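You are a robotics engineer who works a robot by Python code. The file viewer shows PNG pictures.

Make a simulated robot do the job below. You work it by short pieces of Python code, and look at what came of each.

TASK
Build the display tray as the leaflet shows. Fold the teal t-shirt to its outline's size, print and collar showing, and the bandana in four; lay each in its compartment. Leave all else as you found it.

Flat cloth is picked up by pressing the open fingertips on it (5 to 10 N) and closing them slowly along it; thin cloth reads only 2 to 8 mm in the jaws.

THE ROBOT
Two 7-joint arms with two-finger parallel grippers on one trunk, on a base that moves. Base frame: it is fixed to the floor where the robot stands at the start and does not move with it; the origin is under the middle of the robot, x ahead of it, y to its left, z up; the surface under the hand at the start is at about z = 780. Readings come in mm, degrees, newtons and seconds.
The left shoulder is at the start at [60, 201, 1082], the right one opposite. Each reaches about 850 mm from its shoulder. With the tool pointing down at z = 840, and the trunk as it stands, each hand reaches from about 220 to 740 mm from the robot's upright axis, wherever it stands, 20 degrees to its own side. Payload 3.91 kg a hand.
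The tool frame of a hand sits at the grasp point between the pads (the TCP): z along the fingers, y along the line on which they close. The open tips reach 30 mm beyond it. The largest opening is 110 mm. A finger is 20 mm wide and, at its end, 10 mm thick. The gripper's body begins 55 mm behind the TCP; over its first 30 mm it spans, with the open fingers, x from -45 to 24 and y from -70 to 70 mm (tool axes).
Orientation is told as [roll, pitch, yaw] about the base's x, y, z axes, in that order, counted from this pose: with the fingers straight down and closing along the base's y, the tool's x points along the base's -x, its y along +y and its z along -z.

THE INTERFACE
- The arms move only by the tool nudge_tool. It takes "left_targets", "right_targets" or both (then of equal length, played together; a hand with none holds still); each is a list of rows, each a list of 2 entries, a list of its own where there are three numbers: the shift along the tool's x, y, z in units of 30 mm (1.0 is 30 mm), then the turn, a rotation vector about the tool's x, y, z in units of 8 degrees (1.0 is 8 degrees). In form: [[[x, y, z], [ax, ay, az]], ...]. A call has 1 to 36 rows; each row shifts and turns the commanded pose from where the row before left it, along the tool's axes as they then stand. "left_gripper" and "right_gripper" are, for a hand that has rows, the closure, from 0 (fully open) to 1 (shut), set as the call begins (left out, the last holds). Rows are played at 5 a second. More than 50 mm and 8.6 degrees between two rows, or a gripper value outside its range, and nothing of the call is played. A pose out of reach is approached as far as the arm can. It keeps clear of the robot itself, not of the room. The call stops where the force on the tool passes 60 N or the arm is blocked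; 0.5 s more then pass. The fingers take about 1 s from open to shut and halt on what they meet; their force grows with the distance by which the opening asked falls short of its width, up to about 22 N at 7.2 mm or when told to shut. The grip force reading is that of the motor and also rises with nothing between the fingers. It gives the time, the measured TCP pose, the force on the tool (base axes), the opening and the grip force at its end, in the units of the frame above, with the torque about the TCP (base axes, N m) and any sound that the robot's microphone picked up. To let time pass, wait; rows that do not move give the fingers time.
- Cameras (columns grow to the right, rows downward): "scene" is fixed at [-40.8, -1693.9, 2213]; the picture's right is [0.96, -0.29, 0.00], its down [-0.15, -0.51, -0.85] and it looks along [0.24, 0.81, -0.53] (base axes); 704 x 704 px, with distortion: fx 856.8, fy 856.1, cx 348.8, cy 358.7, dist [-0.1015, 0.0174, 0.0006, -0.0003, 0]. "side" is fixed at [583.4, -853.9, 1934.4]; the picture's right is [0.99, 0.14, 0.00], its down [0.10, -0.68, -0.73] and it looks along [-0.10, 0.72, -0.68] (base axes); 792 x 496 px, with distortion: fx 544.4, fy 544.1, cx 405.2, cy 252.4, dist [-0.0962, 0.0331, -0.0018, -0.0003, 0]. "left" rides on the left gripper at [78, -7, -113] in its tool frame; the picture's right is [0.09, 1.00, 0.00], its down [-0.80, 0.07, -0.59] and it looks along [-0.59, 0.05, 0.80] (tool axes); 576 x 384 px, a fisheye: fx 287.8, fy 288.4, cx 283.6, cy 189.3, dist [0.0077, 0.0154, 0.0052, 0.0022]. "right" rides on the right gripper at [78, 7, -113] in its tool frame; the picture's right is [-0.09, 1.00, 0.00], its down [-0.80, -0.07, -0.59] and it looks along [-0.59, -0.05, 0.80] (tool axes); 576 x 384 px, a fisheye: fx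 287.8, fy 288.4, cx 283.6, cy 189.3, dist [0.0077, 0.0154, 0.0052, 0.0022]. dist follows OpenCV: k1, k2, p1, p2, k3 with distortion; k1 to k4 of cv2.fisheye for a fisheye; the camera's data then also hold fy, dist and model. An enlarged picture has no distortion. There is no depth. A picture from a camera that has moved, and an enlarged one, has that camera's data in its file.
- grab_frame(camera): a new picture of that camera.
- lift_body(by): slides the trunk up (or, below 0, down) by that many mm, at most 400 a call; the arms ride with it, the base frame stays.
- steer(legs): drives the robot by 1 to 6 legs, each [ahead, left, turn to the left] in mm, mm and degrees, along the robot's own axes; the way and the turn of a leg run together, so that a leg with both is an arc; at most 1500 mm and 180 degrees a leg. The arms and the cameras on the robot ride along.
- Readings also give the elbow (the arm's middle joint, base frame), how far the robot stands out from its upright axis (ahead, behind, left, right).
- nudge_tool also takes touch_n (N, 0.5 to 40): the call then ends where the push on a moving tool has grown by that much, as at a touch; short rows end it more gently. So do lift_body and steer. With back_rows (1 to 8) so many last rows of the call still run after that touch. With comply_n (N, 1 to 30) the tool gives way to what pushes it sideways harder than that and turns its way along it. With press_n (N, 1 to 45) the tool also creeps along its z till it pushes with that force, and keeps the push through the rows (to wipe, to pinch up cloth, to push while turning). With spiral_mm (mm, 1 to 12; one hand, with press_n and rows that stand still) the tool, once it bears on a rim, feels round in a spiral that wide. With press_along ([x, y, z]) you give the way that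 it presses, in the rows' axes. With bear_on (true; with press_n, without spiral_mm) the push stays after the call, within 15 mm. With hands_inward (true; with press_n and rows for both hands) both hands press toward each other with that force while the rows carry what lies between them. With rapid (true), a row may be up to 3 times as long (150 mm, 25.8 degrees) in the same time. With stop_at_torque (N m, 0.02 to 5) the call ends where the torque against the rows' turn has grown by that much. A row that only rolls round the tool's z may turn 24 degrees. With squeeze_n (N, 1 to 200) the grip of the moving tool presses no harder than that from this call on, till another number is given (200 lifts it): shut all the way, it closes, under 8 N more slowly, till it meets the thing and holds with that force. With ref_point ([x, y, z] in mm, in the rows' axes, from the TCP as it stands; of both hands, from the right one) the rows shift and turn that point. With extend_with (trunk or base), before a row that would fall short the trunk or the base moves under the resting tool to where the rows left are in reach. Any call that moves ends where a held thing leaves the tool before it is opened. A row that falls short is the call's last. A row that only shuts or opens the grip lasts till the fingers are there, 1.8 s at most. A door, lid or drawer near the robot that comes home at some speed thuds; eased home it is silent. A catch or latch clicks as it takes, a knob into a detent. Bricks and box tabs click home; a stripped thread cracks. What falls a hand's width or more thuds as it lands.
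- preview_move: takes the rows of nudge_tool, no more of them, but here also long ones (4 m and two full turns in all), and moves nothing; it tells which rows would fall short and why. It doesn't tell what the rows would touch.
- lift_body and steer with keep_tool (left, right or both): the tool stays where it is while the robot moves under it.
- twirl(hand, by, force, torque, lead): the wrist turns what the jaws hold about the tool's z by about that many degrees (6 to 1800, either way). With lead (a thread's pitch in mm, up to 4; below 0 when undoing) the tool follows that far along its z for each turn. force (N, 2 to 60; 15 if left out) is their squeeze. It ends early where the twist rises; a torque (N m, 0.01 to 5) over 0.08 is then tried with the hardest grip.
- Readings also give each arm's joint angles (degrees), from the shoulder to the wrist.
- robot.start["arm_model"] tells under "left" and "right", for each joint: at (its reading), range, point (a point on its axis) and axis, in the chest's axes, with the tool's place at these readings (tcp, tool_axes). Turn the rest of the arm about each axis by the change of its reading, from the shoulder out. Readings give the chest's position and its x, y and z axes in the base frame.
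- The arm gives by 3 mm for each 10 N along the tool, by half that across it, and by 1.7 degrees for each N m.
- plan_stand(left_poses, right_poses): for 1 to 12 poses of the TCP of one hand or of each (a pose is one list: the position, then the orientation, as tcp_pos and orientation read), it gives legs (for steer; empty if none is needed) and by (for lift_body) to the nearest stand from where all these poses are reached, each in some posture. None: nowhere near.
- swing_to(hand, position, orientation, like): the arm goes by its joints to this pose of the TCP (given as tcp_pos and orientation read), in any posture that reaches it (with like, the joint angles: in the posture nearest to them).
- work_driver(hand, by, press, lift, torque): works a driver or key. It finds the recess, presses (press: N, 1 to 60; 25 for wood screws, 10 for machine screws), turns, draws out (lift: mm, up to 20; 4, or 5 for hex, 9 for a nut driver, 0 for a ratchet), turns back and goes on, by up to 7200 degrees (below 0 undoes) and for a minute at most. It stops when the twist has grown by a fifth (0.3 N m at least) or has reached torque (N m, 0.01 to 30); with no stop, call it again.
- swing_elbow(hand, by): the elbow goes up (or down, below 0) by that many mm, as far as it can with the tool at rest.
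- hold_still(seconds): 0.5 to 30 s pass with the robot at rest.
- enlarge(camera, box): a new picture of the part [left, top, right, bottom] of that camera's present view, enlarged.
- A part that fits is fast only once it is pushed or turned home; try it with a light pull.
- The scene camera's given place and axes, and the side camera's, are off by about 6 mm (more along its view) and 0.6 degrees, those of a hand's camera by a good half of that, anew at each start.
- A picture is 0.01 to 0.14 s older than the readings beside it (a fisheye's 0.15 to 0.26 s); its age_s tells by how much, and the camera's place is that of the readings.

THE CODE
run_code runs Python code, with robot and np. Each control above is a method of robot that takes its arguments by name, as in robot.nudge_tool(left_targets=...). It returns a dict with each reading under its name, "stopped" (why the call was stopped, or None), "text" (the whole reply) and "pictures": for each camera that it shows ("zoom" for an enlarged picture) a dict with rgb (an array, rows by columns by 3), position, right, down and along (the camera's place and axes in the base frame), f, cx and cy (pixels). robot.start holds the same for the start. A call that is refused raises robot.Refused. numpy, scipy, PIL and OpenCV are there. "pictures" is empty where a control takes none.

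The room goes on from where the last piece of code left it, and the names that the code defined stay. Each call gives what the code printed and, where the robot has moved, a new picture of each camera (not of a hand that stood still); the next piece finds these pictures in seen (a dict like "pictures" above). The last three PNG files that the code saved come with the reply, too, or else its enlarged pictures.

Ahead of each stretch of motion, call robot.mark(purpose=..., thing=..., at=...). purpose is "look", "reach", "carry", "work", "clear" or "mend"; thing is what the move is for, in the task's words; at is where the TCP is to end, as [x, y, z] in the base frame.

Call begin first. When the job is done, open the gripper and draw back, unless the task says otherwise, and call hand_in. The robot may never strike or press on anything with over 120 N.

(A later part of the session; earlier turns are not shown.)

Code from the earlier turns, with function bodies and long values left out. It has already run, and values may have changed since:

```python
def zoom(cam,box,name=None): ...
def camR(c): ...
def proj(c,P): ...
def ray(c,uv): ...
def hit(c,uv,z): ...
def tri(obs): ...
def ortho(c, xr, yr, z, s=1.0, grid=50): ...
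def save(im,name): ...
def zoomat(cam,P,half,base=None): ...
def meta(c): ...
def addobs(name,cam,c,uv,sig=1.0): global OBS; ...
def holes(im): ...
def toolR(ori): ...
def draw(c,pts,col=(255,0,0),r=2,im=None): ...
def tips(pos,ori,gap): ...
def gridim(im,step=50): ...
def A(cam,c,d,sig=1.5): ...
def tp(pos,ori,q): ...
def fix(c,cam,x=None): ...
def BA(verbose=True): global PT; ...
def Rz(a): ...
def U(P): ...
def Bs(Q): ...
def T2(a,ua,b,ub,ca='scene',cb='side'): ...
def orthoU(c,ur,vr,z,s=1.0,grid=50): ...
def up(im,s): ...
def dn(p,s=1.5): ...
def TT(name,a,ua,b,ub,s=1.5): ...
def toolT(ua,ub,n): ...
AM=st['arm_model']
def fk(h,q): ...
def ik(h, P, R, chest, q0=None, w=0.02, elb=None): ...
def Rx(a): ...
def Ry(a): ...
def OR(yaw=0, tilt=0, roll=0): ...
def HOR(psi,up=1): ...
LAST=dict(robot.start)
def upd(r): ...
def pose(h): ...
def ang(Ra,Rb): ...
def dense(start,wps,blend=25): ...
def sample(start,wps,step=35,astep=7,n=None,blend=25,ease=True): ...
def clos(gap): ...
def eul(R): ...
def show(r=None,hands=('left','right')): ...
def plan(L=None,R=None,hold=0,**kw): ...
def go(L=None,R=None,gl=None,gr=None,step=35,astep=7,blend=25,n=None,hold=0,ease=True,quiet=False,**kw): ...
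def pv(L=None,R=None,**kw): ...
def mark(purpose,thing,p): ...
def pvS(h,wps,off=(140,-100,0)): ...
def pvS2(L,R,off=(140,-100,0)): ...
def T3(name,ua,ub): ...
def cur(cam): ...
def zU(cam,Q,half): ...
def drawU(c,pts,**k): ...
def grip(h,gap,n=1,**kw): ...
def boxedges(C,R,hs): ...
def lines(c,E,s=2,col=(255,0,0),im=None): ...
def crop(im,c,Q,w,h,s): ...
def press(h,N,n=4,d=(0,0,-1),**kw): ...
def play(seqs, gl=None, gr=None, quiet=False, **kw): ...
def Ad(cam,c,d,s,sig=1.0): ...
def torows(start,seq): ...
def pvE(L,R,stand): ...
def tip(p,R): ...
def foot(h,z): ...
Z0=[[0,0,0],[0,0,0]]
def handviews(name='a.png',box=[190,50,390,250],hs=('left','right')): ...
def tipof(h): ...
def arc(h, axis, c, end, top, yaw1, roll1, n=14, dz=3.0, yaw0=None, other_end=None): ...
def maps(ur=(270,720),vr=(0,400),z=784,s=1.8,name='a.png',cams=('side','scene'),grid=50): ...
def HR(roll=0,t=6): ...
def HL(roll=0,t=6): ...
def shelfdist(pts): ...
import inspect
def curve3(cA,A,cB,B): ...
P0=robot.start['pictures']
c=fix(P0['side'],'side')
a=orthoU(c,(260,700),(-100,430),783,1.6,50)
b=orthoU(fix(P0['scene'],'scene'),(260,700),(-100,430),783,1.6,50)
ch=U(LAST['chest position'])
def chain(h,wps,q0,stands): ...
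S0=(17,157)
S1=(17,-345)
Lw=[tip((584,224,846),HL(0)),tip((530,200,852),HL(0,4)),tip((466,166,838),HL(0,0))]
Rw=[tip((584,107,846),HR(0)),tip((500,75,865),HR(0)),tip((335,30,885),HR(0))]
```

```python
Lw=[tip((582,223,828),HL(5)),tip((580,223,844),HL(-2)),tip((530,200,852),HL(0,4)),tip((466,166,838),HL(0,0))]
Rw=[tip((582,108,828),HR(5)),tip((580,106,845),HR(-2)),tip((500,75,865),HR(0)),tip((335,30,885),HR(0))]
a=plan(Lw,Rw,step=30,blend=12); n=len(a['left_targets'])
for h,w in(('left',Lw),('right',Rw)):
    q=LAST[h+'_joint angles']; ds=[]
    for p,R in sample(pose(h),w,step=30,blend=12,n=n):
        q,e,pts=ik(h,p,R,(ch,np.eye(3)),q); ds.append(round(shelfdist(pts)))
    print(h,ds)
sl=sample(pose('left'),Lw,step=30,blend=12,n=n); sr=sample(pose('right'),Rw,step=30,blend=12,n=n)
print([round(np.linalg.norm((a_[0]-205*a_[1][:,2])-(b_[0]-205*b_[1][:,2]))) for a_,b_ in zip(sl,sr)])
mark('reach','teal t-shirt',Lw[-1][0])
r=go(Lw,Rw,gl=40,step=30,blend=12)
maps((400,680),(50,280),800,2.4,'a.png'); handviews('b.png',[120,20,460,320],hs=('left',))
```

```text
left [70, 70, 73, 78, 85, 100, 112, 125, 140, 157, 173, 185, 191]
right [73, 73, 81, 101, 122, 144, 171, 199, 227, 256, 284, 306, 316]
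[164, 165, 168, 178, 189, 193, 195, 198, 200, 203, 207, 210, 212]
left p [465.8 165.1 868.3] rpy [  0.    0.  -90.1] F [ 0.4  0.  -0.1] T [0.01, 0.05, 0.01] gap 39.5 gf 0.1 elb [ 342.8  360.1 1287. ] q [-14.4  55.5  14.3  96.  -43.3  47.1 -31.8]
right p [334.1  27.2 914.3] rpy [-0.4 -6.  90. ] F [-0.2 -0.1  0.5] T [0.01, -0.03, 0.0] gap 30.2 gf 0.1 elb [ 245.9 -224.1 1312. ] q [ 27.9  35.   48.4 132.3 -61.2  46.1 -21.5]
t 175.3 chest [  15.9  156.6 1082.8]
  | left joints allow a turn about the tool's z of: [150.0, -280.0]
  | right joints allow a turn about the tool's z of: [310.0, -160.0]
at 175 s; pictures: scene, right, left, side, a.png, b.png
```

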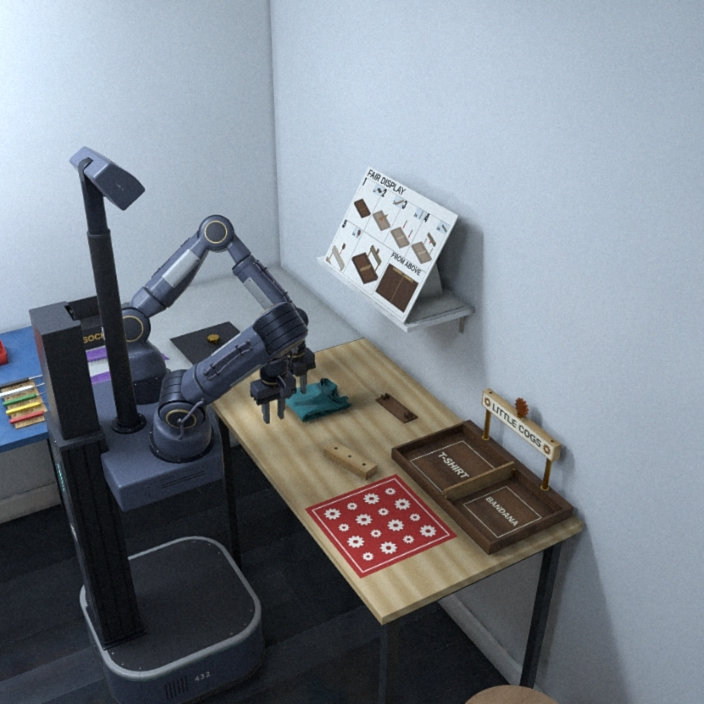

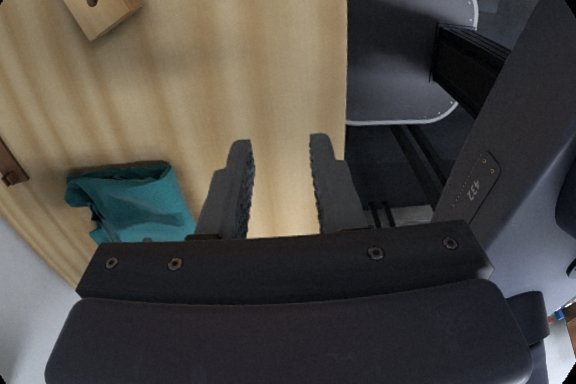

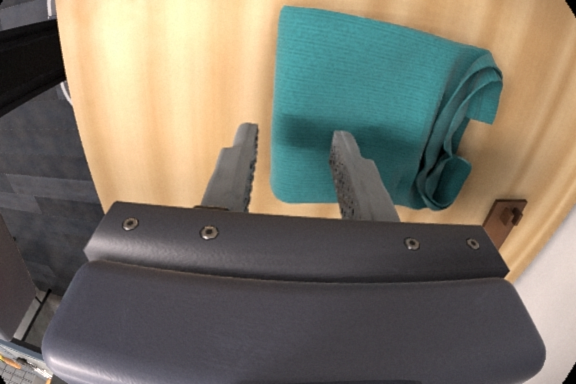

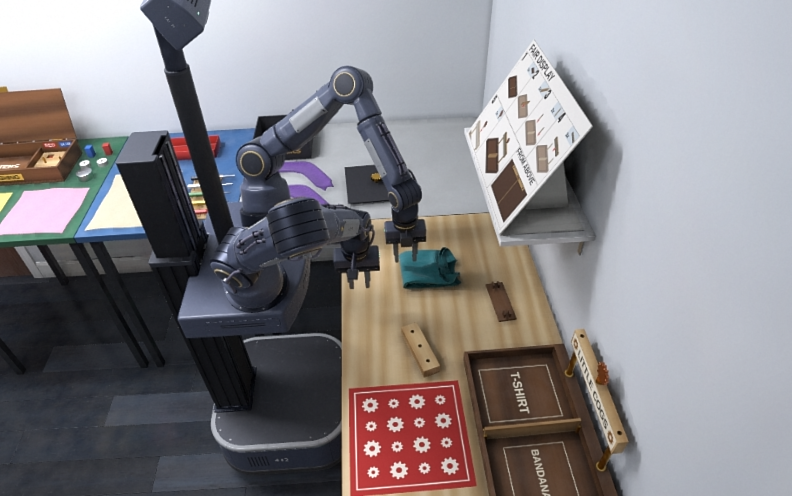

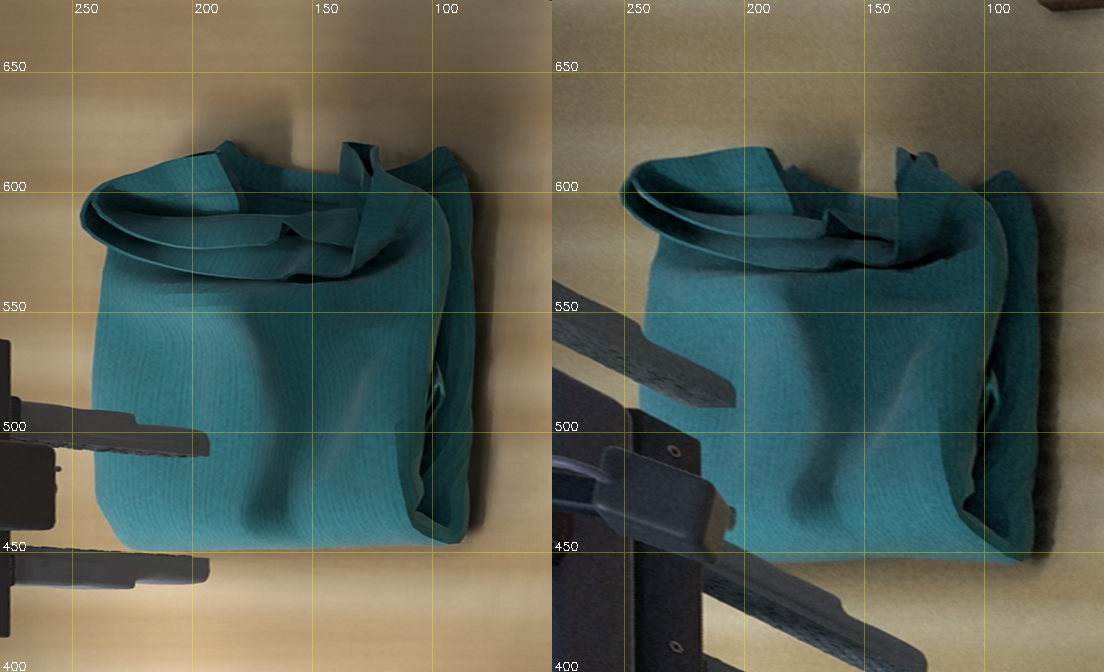

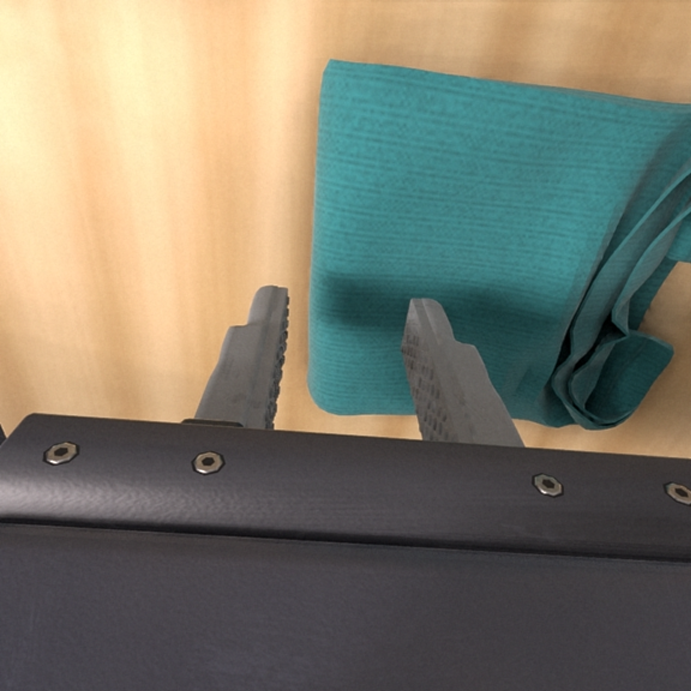

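```python
zl=zoom('left',[380,30,530,220]); zs_=zU('side',[585,168,805],28); zc_=zU('scene',[585,168,805],26)
save(zl['rgb'],'a.png'); save(zs_['rgb'],'b.png'); save(zc_['rgb'],'c.png'); print(zl['rgb'].shape,zs_['rgb'].shape)
```

```text
(576, 576, 3) (498, 792, 3)
at 175 s; pictures: a.png, b.png, c.png
```

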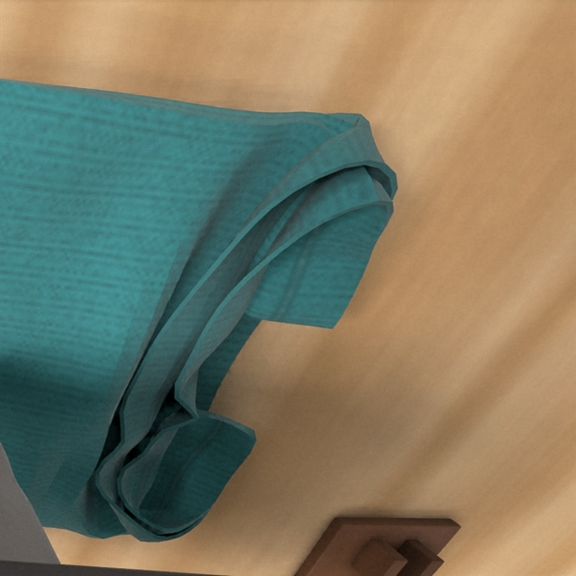

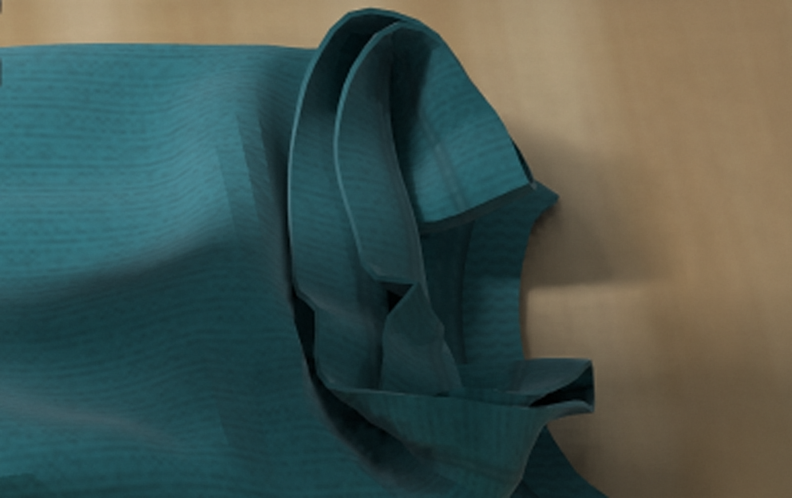

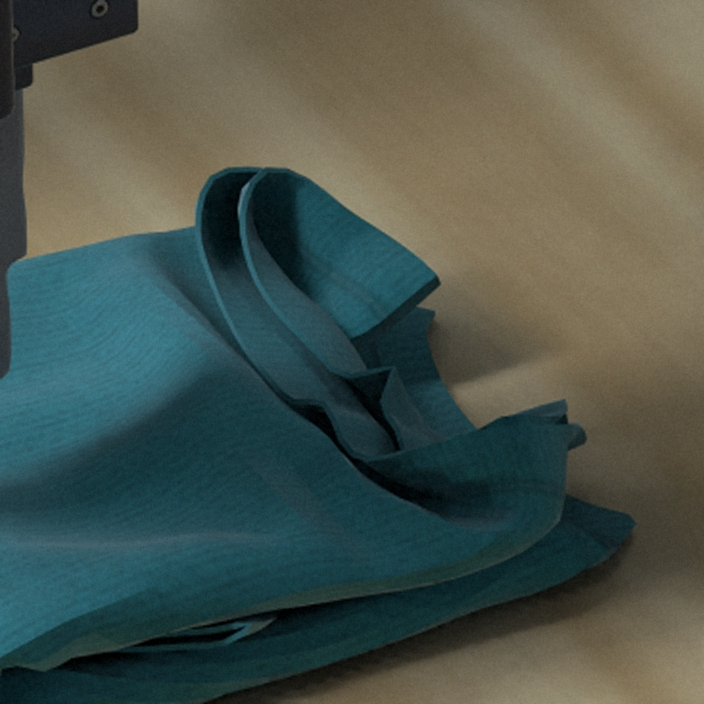

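```python
cl=fix(zl,'left'); cs=fix(zs_,'side'); cc=fix(zc_,'scene')
outerL=[(392,178),(368,163),(340,168),(300,187),(260,218),(220,262),(180,310),(150,350),(130,390),(120,412),(124,440),(103,462),(98,480),(110,505),(135,535),(160,540)]
outerS=[(372,10),(335,28),(308,75),(293,130),(289,190),(292,250),(298,292),(314,305),(316,365),(335,388),(420,394),(530,403)]
outerC=[(240,168),(210,180),(198,215),(205,270),(235,340),(280,397),(322,404),(345,448),(365,460),(450,440),(520,420),(565,402)]
print('side-left'); curve3(cs,outerS[:10],cl,outerL)
print('scene-left'); curve3(cc,outerC[:10],cl,outerL)
print('side-scene'); curve3(cs,outerS,cc,outerC)
for nm,obs in dict(flapR=[(cl,(333,327)),(cs,(592,361)),(cc,(565,402))],flapL=[(cl,(254,432)),(cs,(532,182)),(cc,(438,279))],kink=[(cl,(195,414)),(cs,(416,284)),(cc,(392,368))]).items():
    P,e=tri(obs); print(nm,U(P).round(1),e.round(1))
```

```text
side-left
(372, 10) [587.5 226.3 818.5] [0. 0.] [367. 163.]
(335, 28) [579.1 222.5 817.6] [0. 0.] [320. 178.]
(308, 75) [572.1 212.1 814.3] [0. 0.] [260. 218.]
(293, 130) [567.  196.8 813.2] [0. 0.] [208. 276.]
(289, 190) [557.1 137.6 853.9] [0. 0.] [149. 538.]
(292, 250) [557.6 133.2 841.3] [0. 0.] [124. 521.]
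(298, 292) [562.6 153.3 808.9] [0. 0.] [121. 409.]
(314, 305) [564.8 146.2 812. ] [0. 0.] [123. 434.]
(316, 365) [563.  128.4 812.8] [0.1 0.1] [ 98. 480.]
(335, 388) [566.4 124.9 809.3] [0. 0.] [100. 483.]
scene-left
(240, 168) [589.4 226.1 817.8] [0. 0.] [371. 165.]
(210, 180) [542.5 152.1 872.4] [0. 0.] [151. 538.]
(198, 215) [573.6 216.2 816.4] [0. 0.] [280. 202.]
(205, 270) [564.8 197.  816.1] [0. 0.] [207. 278.]
(235, 340) [555.1 165.2 820.1] [0.3 0.3] [130. 390.]
(280, 397) [563.1 159.3 806.5] [0.8 0.8] [130. 390.]
(322, 404) [558.2 133.2 821.3] [0. 0.] [ 99. 482.]
(345, 448) [583.4 168.9 779.7] [0. 0.] [162. 333.]
(365, 460) [590.9 173.6 771.2] [0. 0.] [178. 313.]
(450, 440) [577.9 113.1 817.2] [0. 0.] [128. 526.]
side-scene
(372, 10) [590.5 243.3 802.5] [0. 0.] [208. 187.]
(335, 28) [576.8 209.  830.3] [0. 0.] [226. 174.]
(308, 75) [572.3 212.9 813.5] [0.1 0.1] [201. 236.]
(293, 130) [567.4 199.6 810.6] [0.1 0.1] [210. 282.]
(289, 190) [564.9 185.6 806.7] [0. 0.] [231. 331.]
(292, 250) [563.5 168.9 805.6] [0. 0.] [263. 376.]
(298, 292) [562.5 153.4 808.9] [0. 0.] [294. 399.]
(314, 305) [565.1 148.  810.3] [0. 0.] [317. 403.]
(316, 365) [563.6 132.7 808.2] [0. 0.] [346. 448.]
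(335, 388) [566.3 124.4 809.9] [0.1 0.1] [376. 458.]
(420, 394) [582.6 117.5 813.6] [0. 0.] [459. 438.]
(530, 403) [602.3 105.6 822.3] [0.8 0.8] [565. 402.]
flapR [637.  171.2 772. ] [ 8.7 10.   2.5]
flapL [603.4 158.5 824.4] [7.2 9.2 2.5]
kink [586.9 153.7 808.6] [0.1 0.2 0.2]
at 175 s; pictures: none, as the robot has not moved
```

```python
Ra=HL(-15,0)
w1=[tip((535,168,828),HL(-12,0)),tip((562,168,804),Ra),tip((605,168,804),Ra),tip((642,168,803),Ra)]
w2=[tip((645,168,835),Ra),tip((600,168,850),HL(-12,0)),tip((500,167,850),HL(-3,0)),tip((466,166,830),HL(0,0))]
s1=sample(pose('left'),w1,step=20,blend=8); s2=sample(s1[-1],w2,step=38,blend=15)
q=LAST['left_joint angles']; ds=[]
for p,R in s1+s2:
    q,e,pts=ik('left',p,R,(ch,np.eye(3)),q); ds.append(round(shelfdist(pts)))
print(len(s1),len(s2),ds)
mark('work','teal t-shirt',s1[-1][0])
r=play({'left':s1+s2})
maps((400,680),(50,280),800,2.4,'a.png'); handviews('b.png',[200,0,540,300],hs=('left',)); save(zU('scene',[560,165,800],45)['rgb'],'c.png')
```

```text
11 7 [188, 184, 180, 176, 175, 170, 155, 141, 128, 118, 114, 97, 100, 120, 143, 166, 185, 193]
left p [466.2 166.  859.8] rpy [  0.1   0.2 -90. ] F [ 0.2  0.1 -0.1] T [-0.01, 0.02, 0.0] gap 39.5 gf 0.1 elb [ 346.5  358.2 1282. ] q [-14.3  56.6  13.9  95.9 -44.3  46.2 -31. ]
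t 179.3 chest [  15.9  156.6 1083.1]
  | left joints allow a turn about the tool's z of: [150.0, -280.0]
at 179 s; pictures: scene, left, side, a.png, b.png, c.png
```

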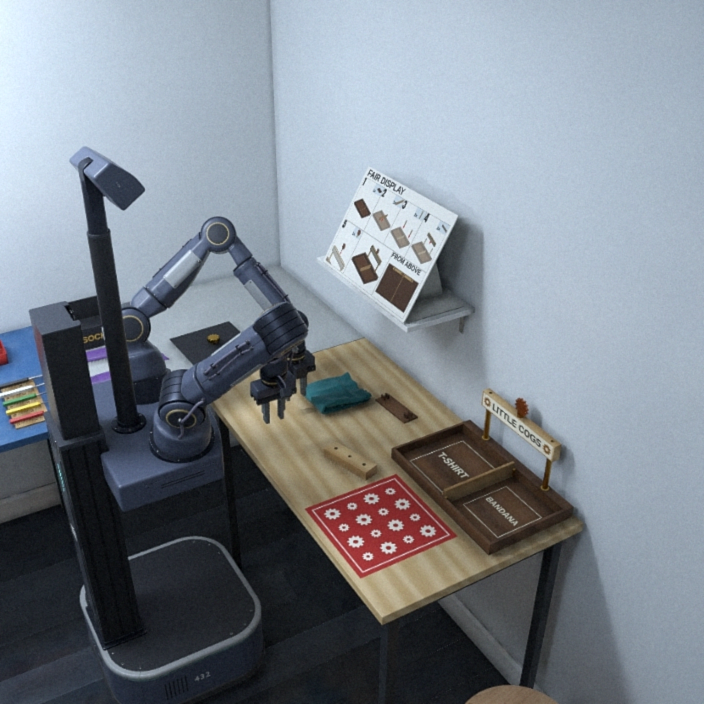

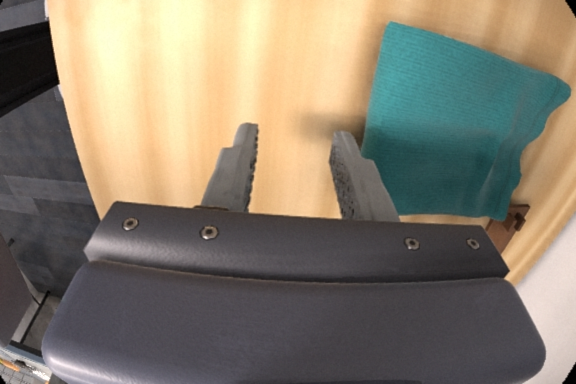

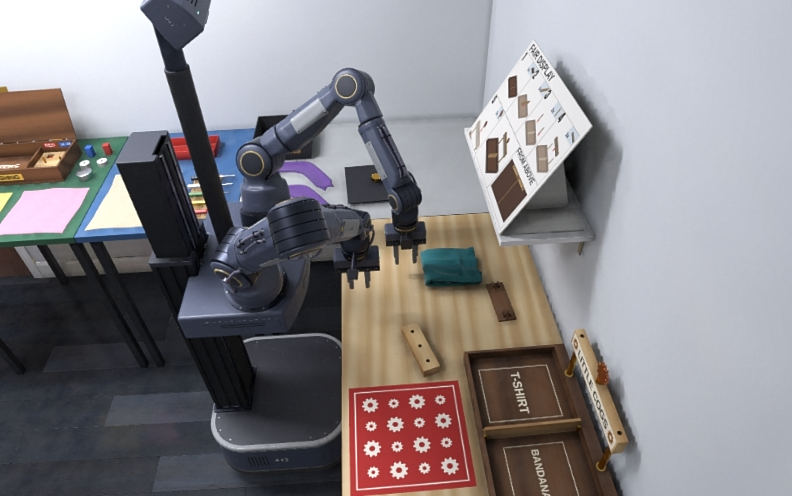

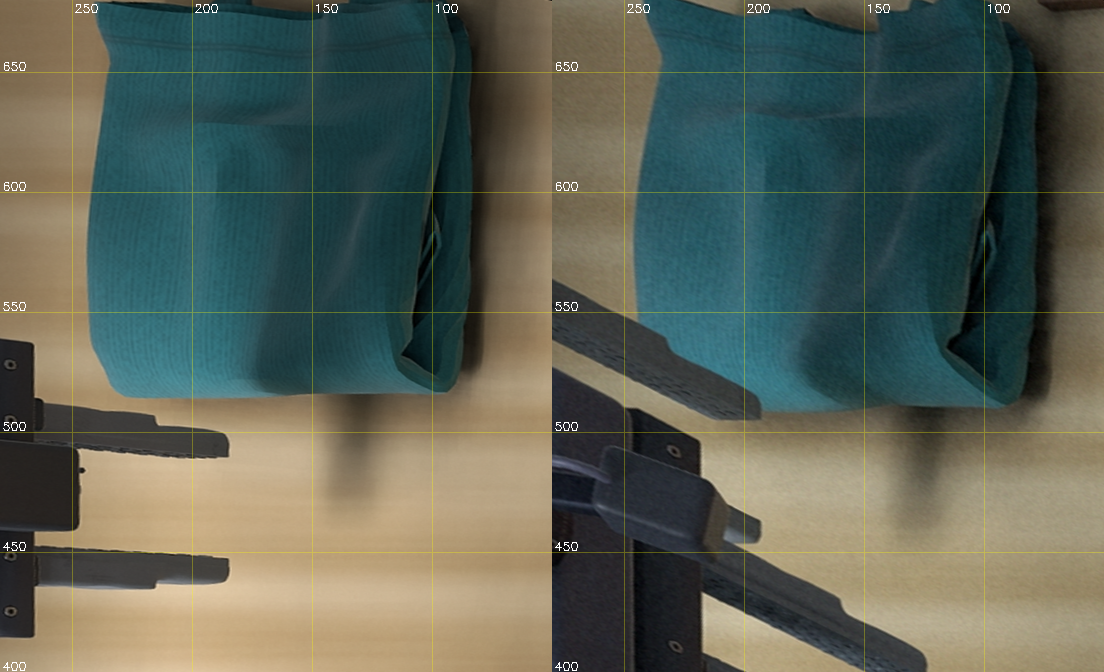

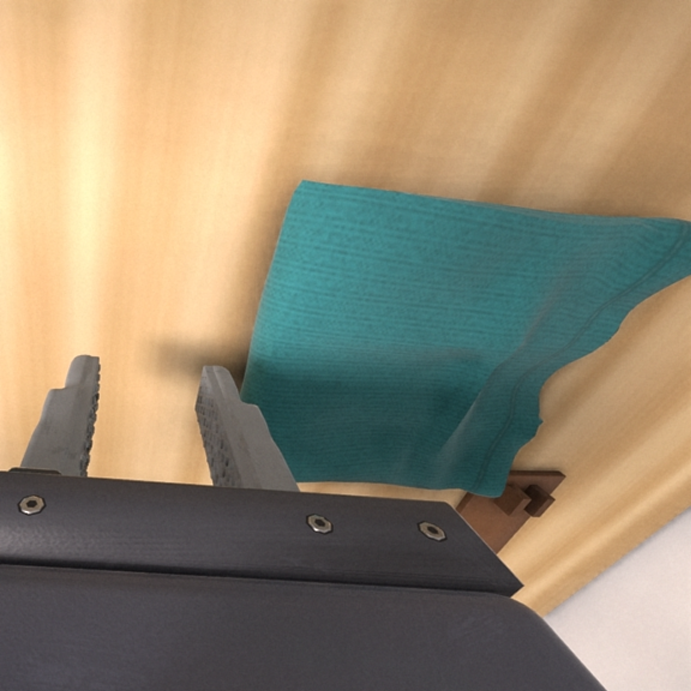

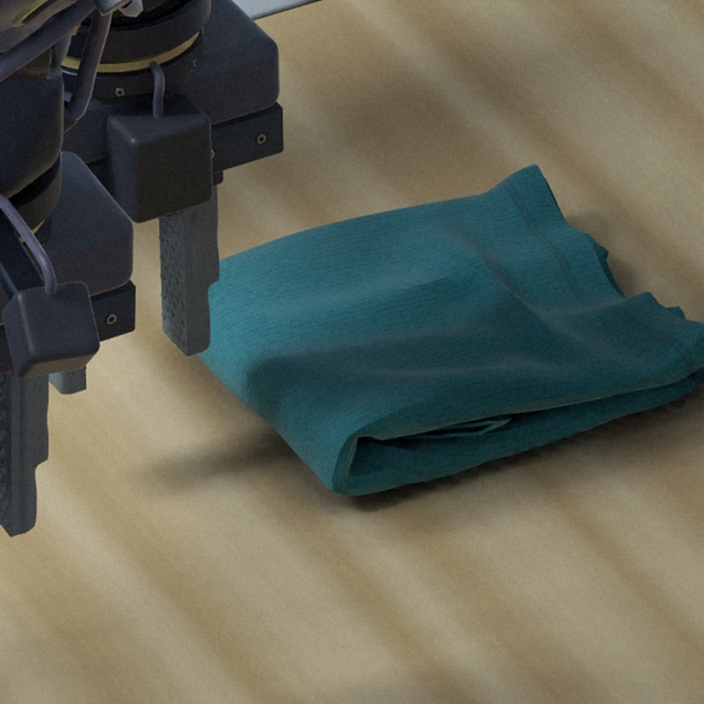

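```python
maps((480,730),(50,280),795,2.6,'a.png')
zs_=zU('side',[600,168,795],48); save(zs_['rgb'],'b.png')
c=fix(cur('left'),'left'); save(orthoU(c,(480,730),(50,280),795,2.6,50),'c.png')
```

```text
at 179 s; pictures: a.png, b.png, c.png
```

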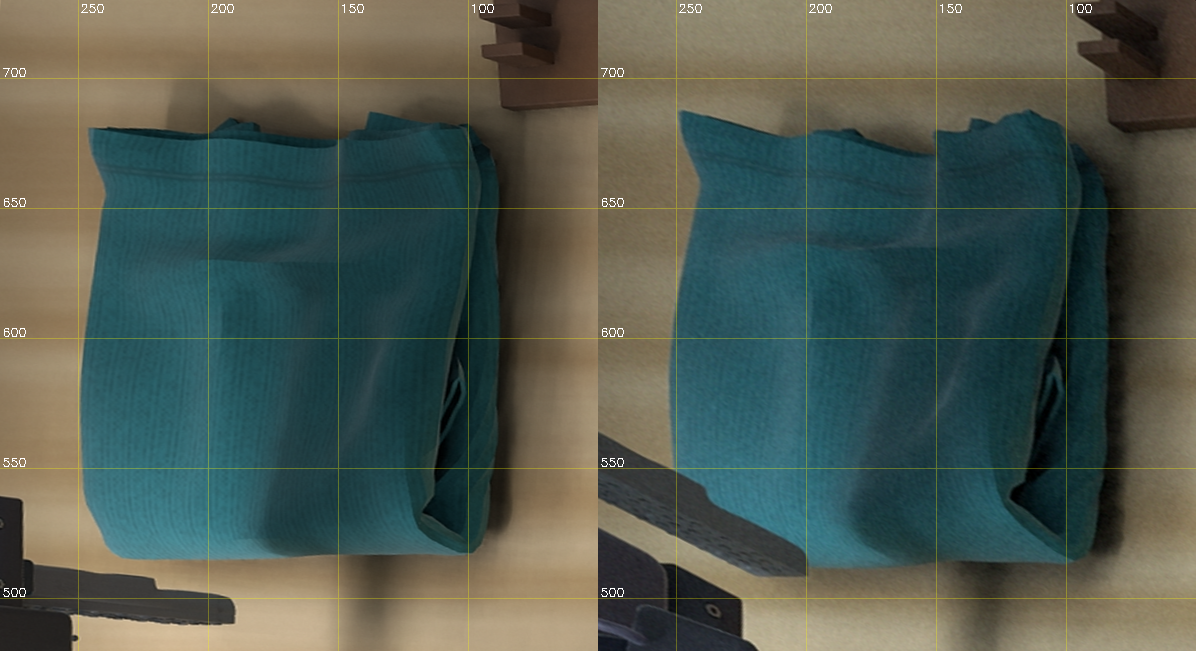

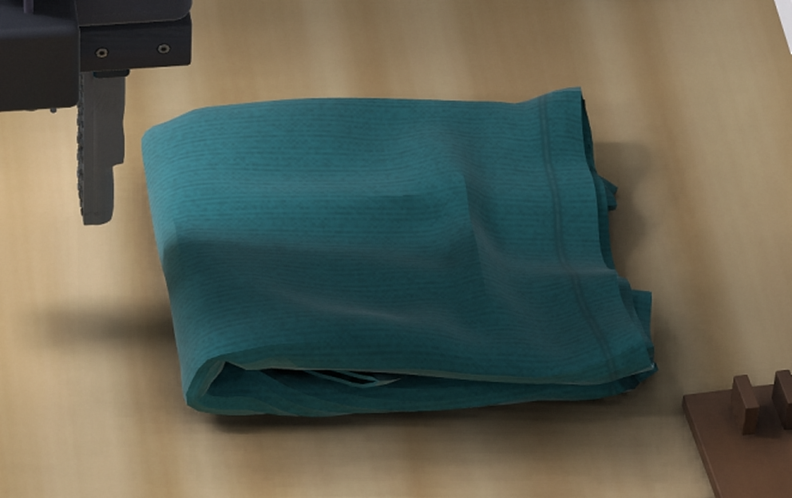

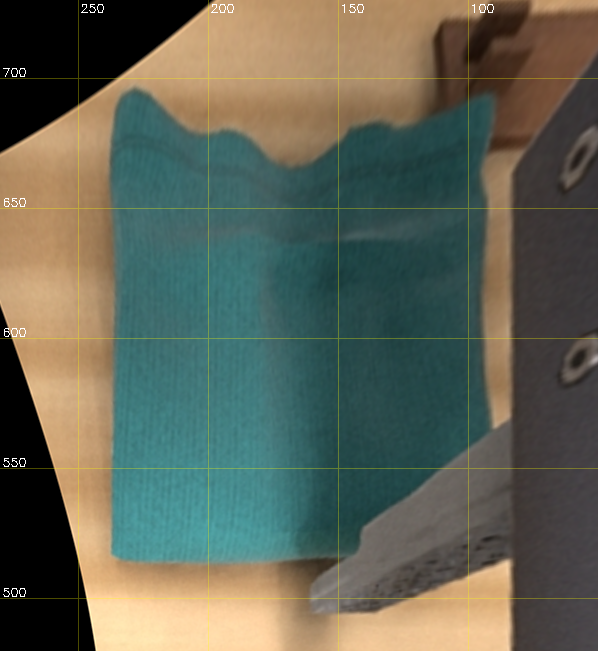

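```python
Rv=HL(0,0)
w=[tip((510,167,833),Rv),tip((527,167,824),Rv),tip((527,167,791),Rv)]
mark('reach','teal t-shirt',tip((527,167,785),Rv)[0])
r=go(L=w,step=25,blend=8)
r=upd(robot.nudge_tool(left_targets=[Z0]*5,press_n=7)); show(r,['left']); print(tipof('left'))
handviews('b.png',[170,30,420,260],hs=('left',)); save(zU('side',[570,168,795],55)['rgb'],'c.png')
```

```text
left p [527.2 166.9 821.2] rpy [ -0.2  -0.2 -90. ] F [ 0.1 -0.4  2. ] T [0.02, 0.01, -0.01] gap 39.5 gf 0.0 elb [ 376.7  351.3 1232. ] q [-10.9  66.2  13.6  81.2 -43.6  49.  -39.2]
t 180.8 chest [  15.9  156.6 1083.2]
  | left joints allow a turn about the tool's z of: [140.0, -270.0]
left p [527.3 166.6 819.1] rpy [  0.   -0.3 -90. ] F [-0.7  0.2  5.8] T [-0.0, -0.06, 0.01] gap 39.2 gf 0.1 elb [ 377.6  351.  1231. ] q [-10.9  66.4  13.5  81.1 -43.8  48.5 -39. ]
t 182.0 chest [  15.6  156.7 1083.2]
  | left_mean force: [-0.3, -0.13, 4.14]
  | right_mean force: [-0.18, -0.2, 0.31]
  | left joints allow a turn about the tool's z of: [140.0, -270.0]
[527.3 166.4 789.1]
at 182 s; pictures: scene, left, side, b.png, c.png
```

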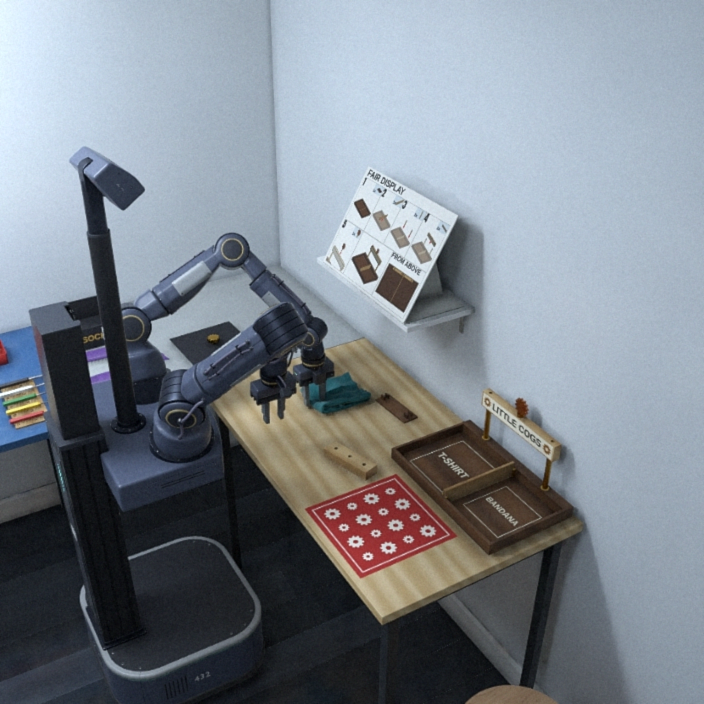

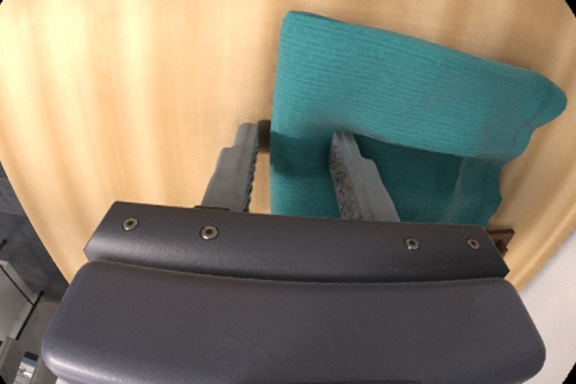

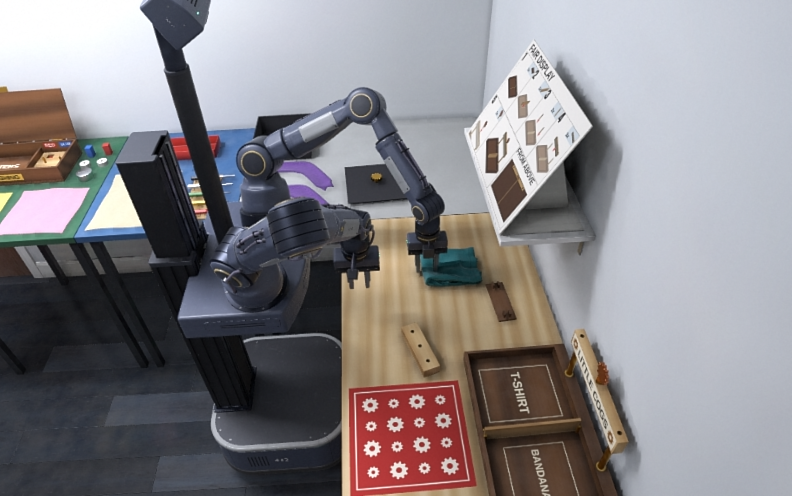

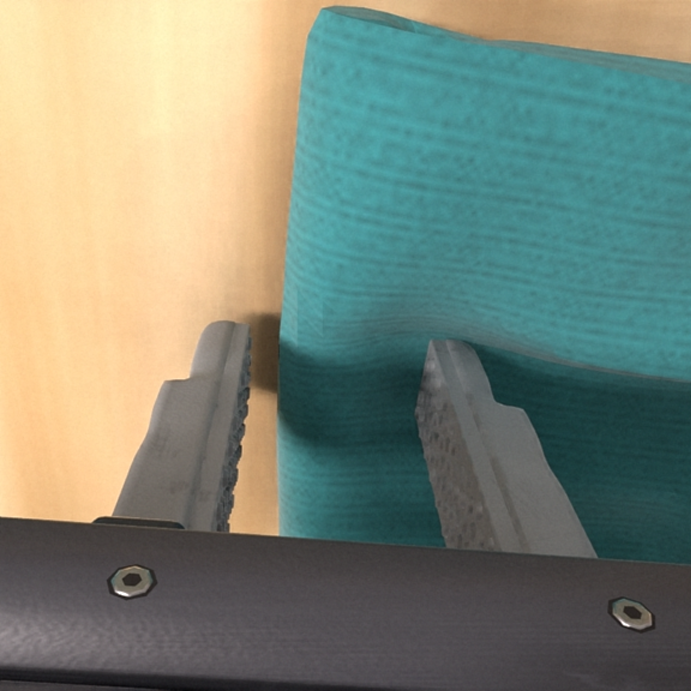

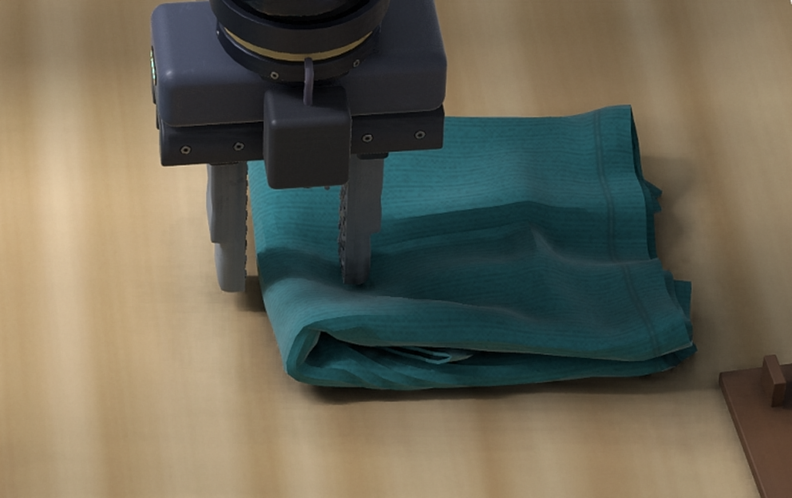

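```python
p,R=pose('left'); t=tipof('left'); piv=t+20*R[:,1]; print(R[:,1])
seq=[]
for a_ in(-4.5,-9,-9):
    Rn=HL(a_,0); seq.append(tip(piv-20*Rn[:,1],Rn))
mark('reach','teal t-shirt',seq[-1][0])
r=play({'left':seq},press_n=7); print(tipof('left'))
rows=[[[0,4/30,0],[0,0,0]]]*4+[Z0]*5
r=upd(robot.nudge_tool(left_targets=rows,left_gripper=1,press_n=7,squeeze_n=7.5)); show(r,['left']); print(tipof('left'))
handviews('b.png',[170,30,420,260],hs=('left',)); save(zU('side',[570,168,795],55)['rgb'],'c.png'); save(zU('scene',[570,168,795],45)['rgb'],'a.png')
```

```text
[1. 0. 0.]
left p [522.2 166.4 815.7] rpy [  9.2   0.3 -90.1] F [0.  0.1 4.6] T [-0.03, -0.04, 0.01] gap 39.5 gf 0.0 elb [ 363.3  328.7 1254. ] q [-16.7  63.6   6.2  89.7 -51.8  36.2 -27.4]
t 183.3 chest [  15.7  156.6 1083.1]
  | left joints allow a turn about the tool's z of: [150.0, -280.0]
[527.  166.5 786.1]
left p [539.9 166.5 816.8] rpy [  9.4  -0.1 -90. ] F [1.8 0.6 8.6] T [-0.06, -0.06, 0.03] gap 14.8 gf 4.0 elb [ 368.5  333.7 1246. ] q [-15.2  64.7   7.4  85.9 -50.7  37.9 -30.5]
t 185.8 chest [  15.7  156.6 1083.2]
  | left_mean force: [0.93, 0.25, 6.42]
  | right_mean force: [-0.2, -0.21, 0.31]
  | left joints allow a turn about the tool's z of: [150.0, -280.0]
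[544.8 166.5 787.2]
at 187 s; pictures: scene, left, side, b.png, c.png, a.png
```

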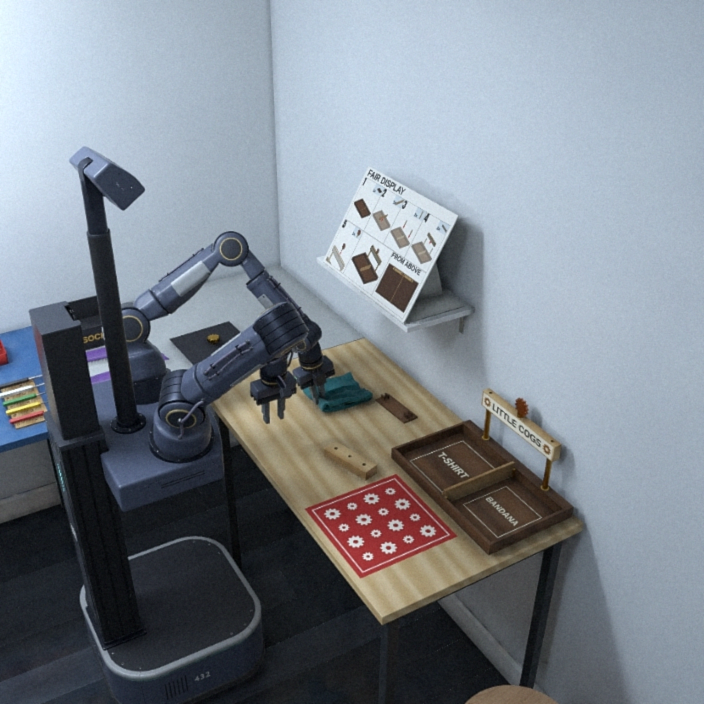

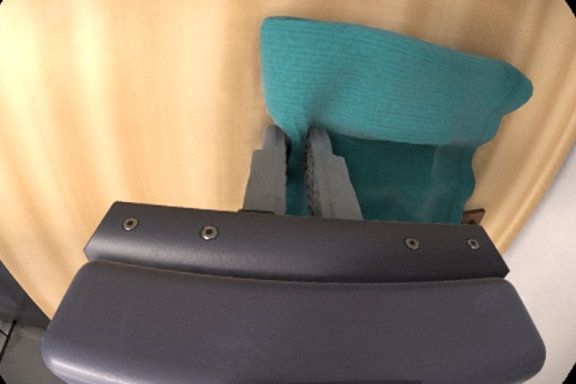

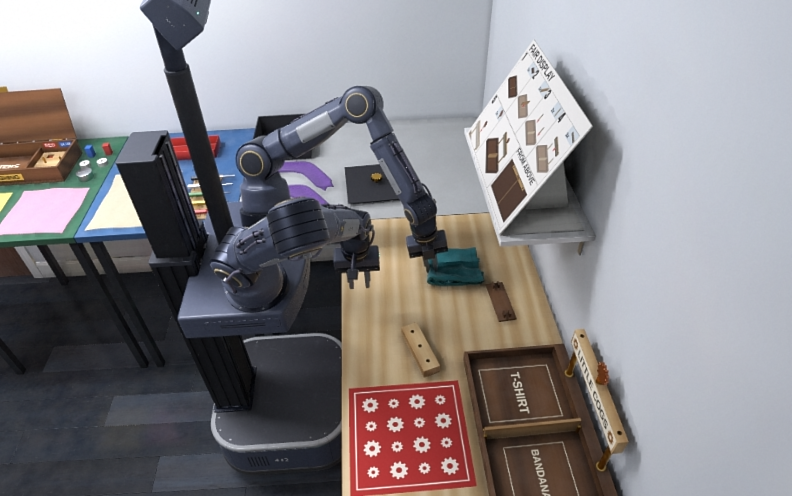

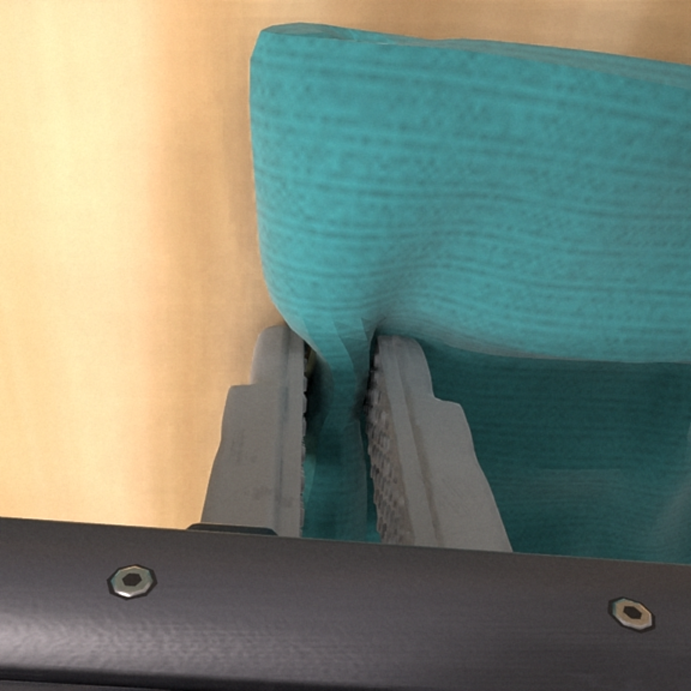

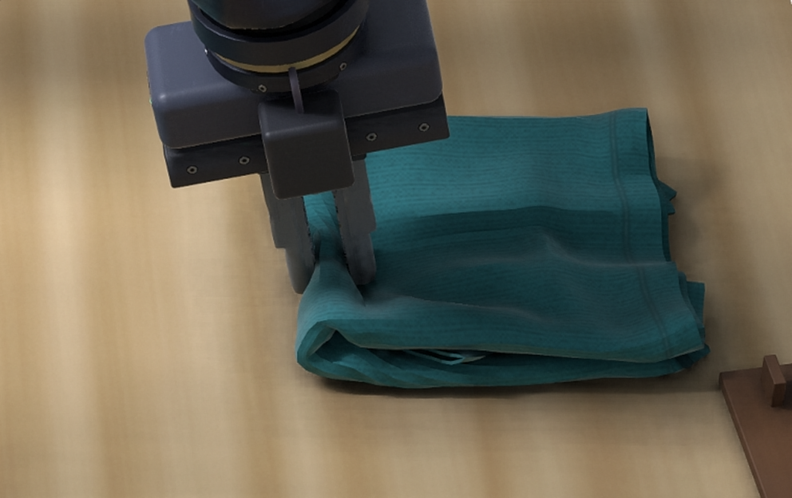

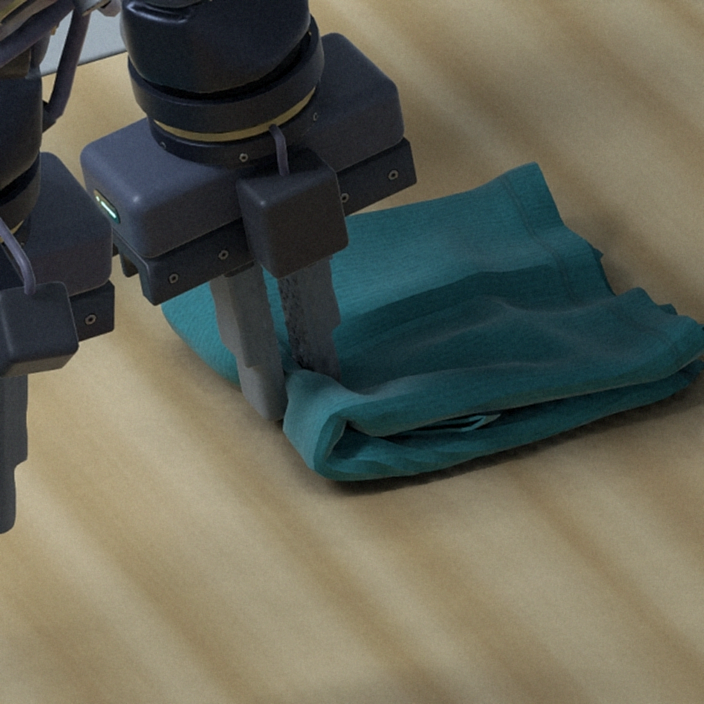

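```python
t=tipof('left')
s0=[tip(t+[0,0,3],HL(-9,0)),tip(t+[0,0,5],HL(-9,0)),tip(t+[0,0,8],HL(-9,0))]
s1=sample(s0[-1],[tip((540,167,880),HL(-12,0)),tip((515,175,945),HL(-6,0)),tip((495,190,985),HL(0,0))],step=24,blend=20)
mark('carry','teal t-shirt',s1[-1][0])
r=play({'left':s0+s1},gl=0,squeeze_n=12); print(tipof('left'))
handviews('b.png',[140,0,440,280],hs=('left',)); save(zU('side',[495,190,910],75)['rgb'],'c.png'); save(zU('scene',[495,190,910],55)['rgb'],'a.png')
```

```text
left p [ 495.6  189.4 1012.9] rpy [ -0.3   0.1 -90.1] F [-0.  -0.1 -0.5] T [0.03, -0.02, 0.01] gap 7.3 gf 13.8 elb [ 292.4  395.4 1338. ] q [-13.7  41.8  18.9  86.6 -32.5  67.8 -44.6]
t 190.2 chest [  16.   156.7 1083.1]
  | left joints allow a turn about the tool's z of: [140.0, -280.0]
[495.4 189.4 982.9]
at 191 s; pictures: scene, left, side, b.png, c.png, a.png
```

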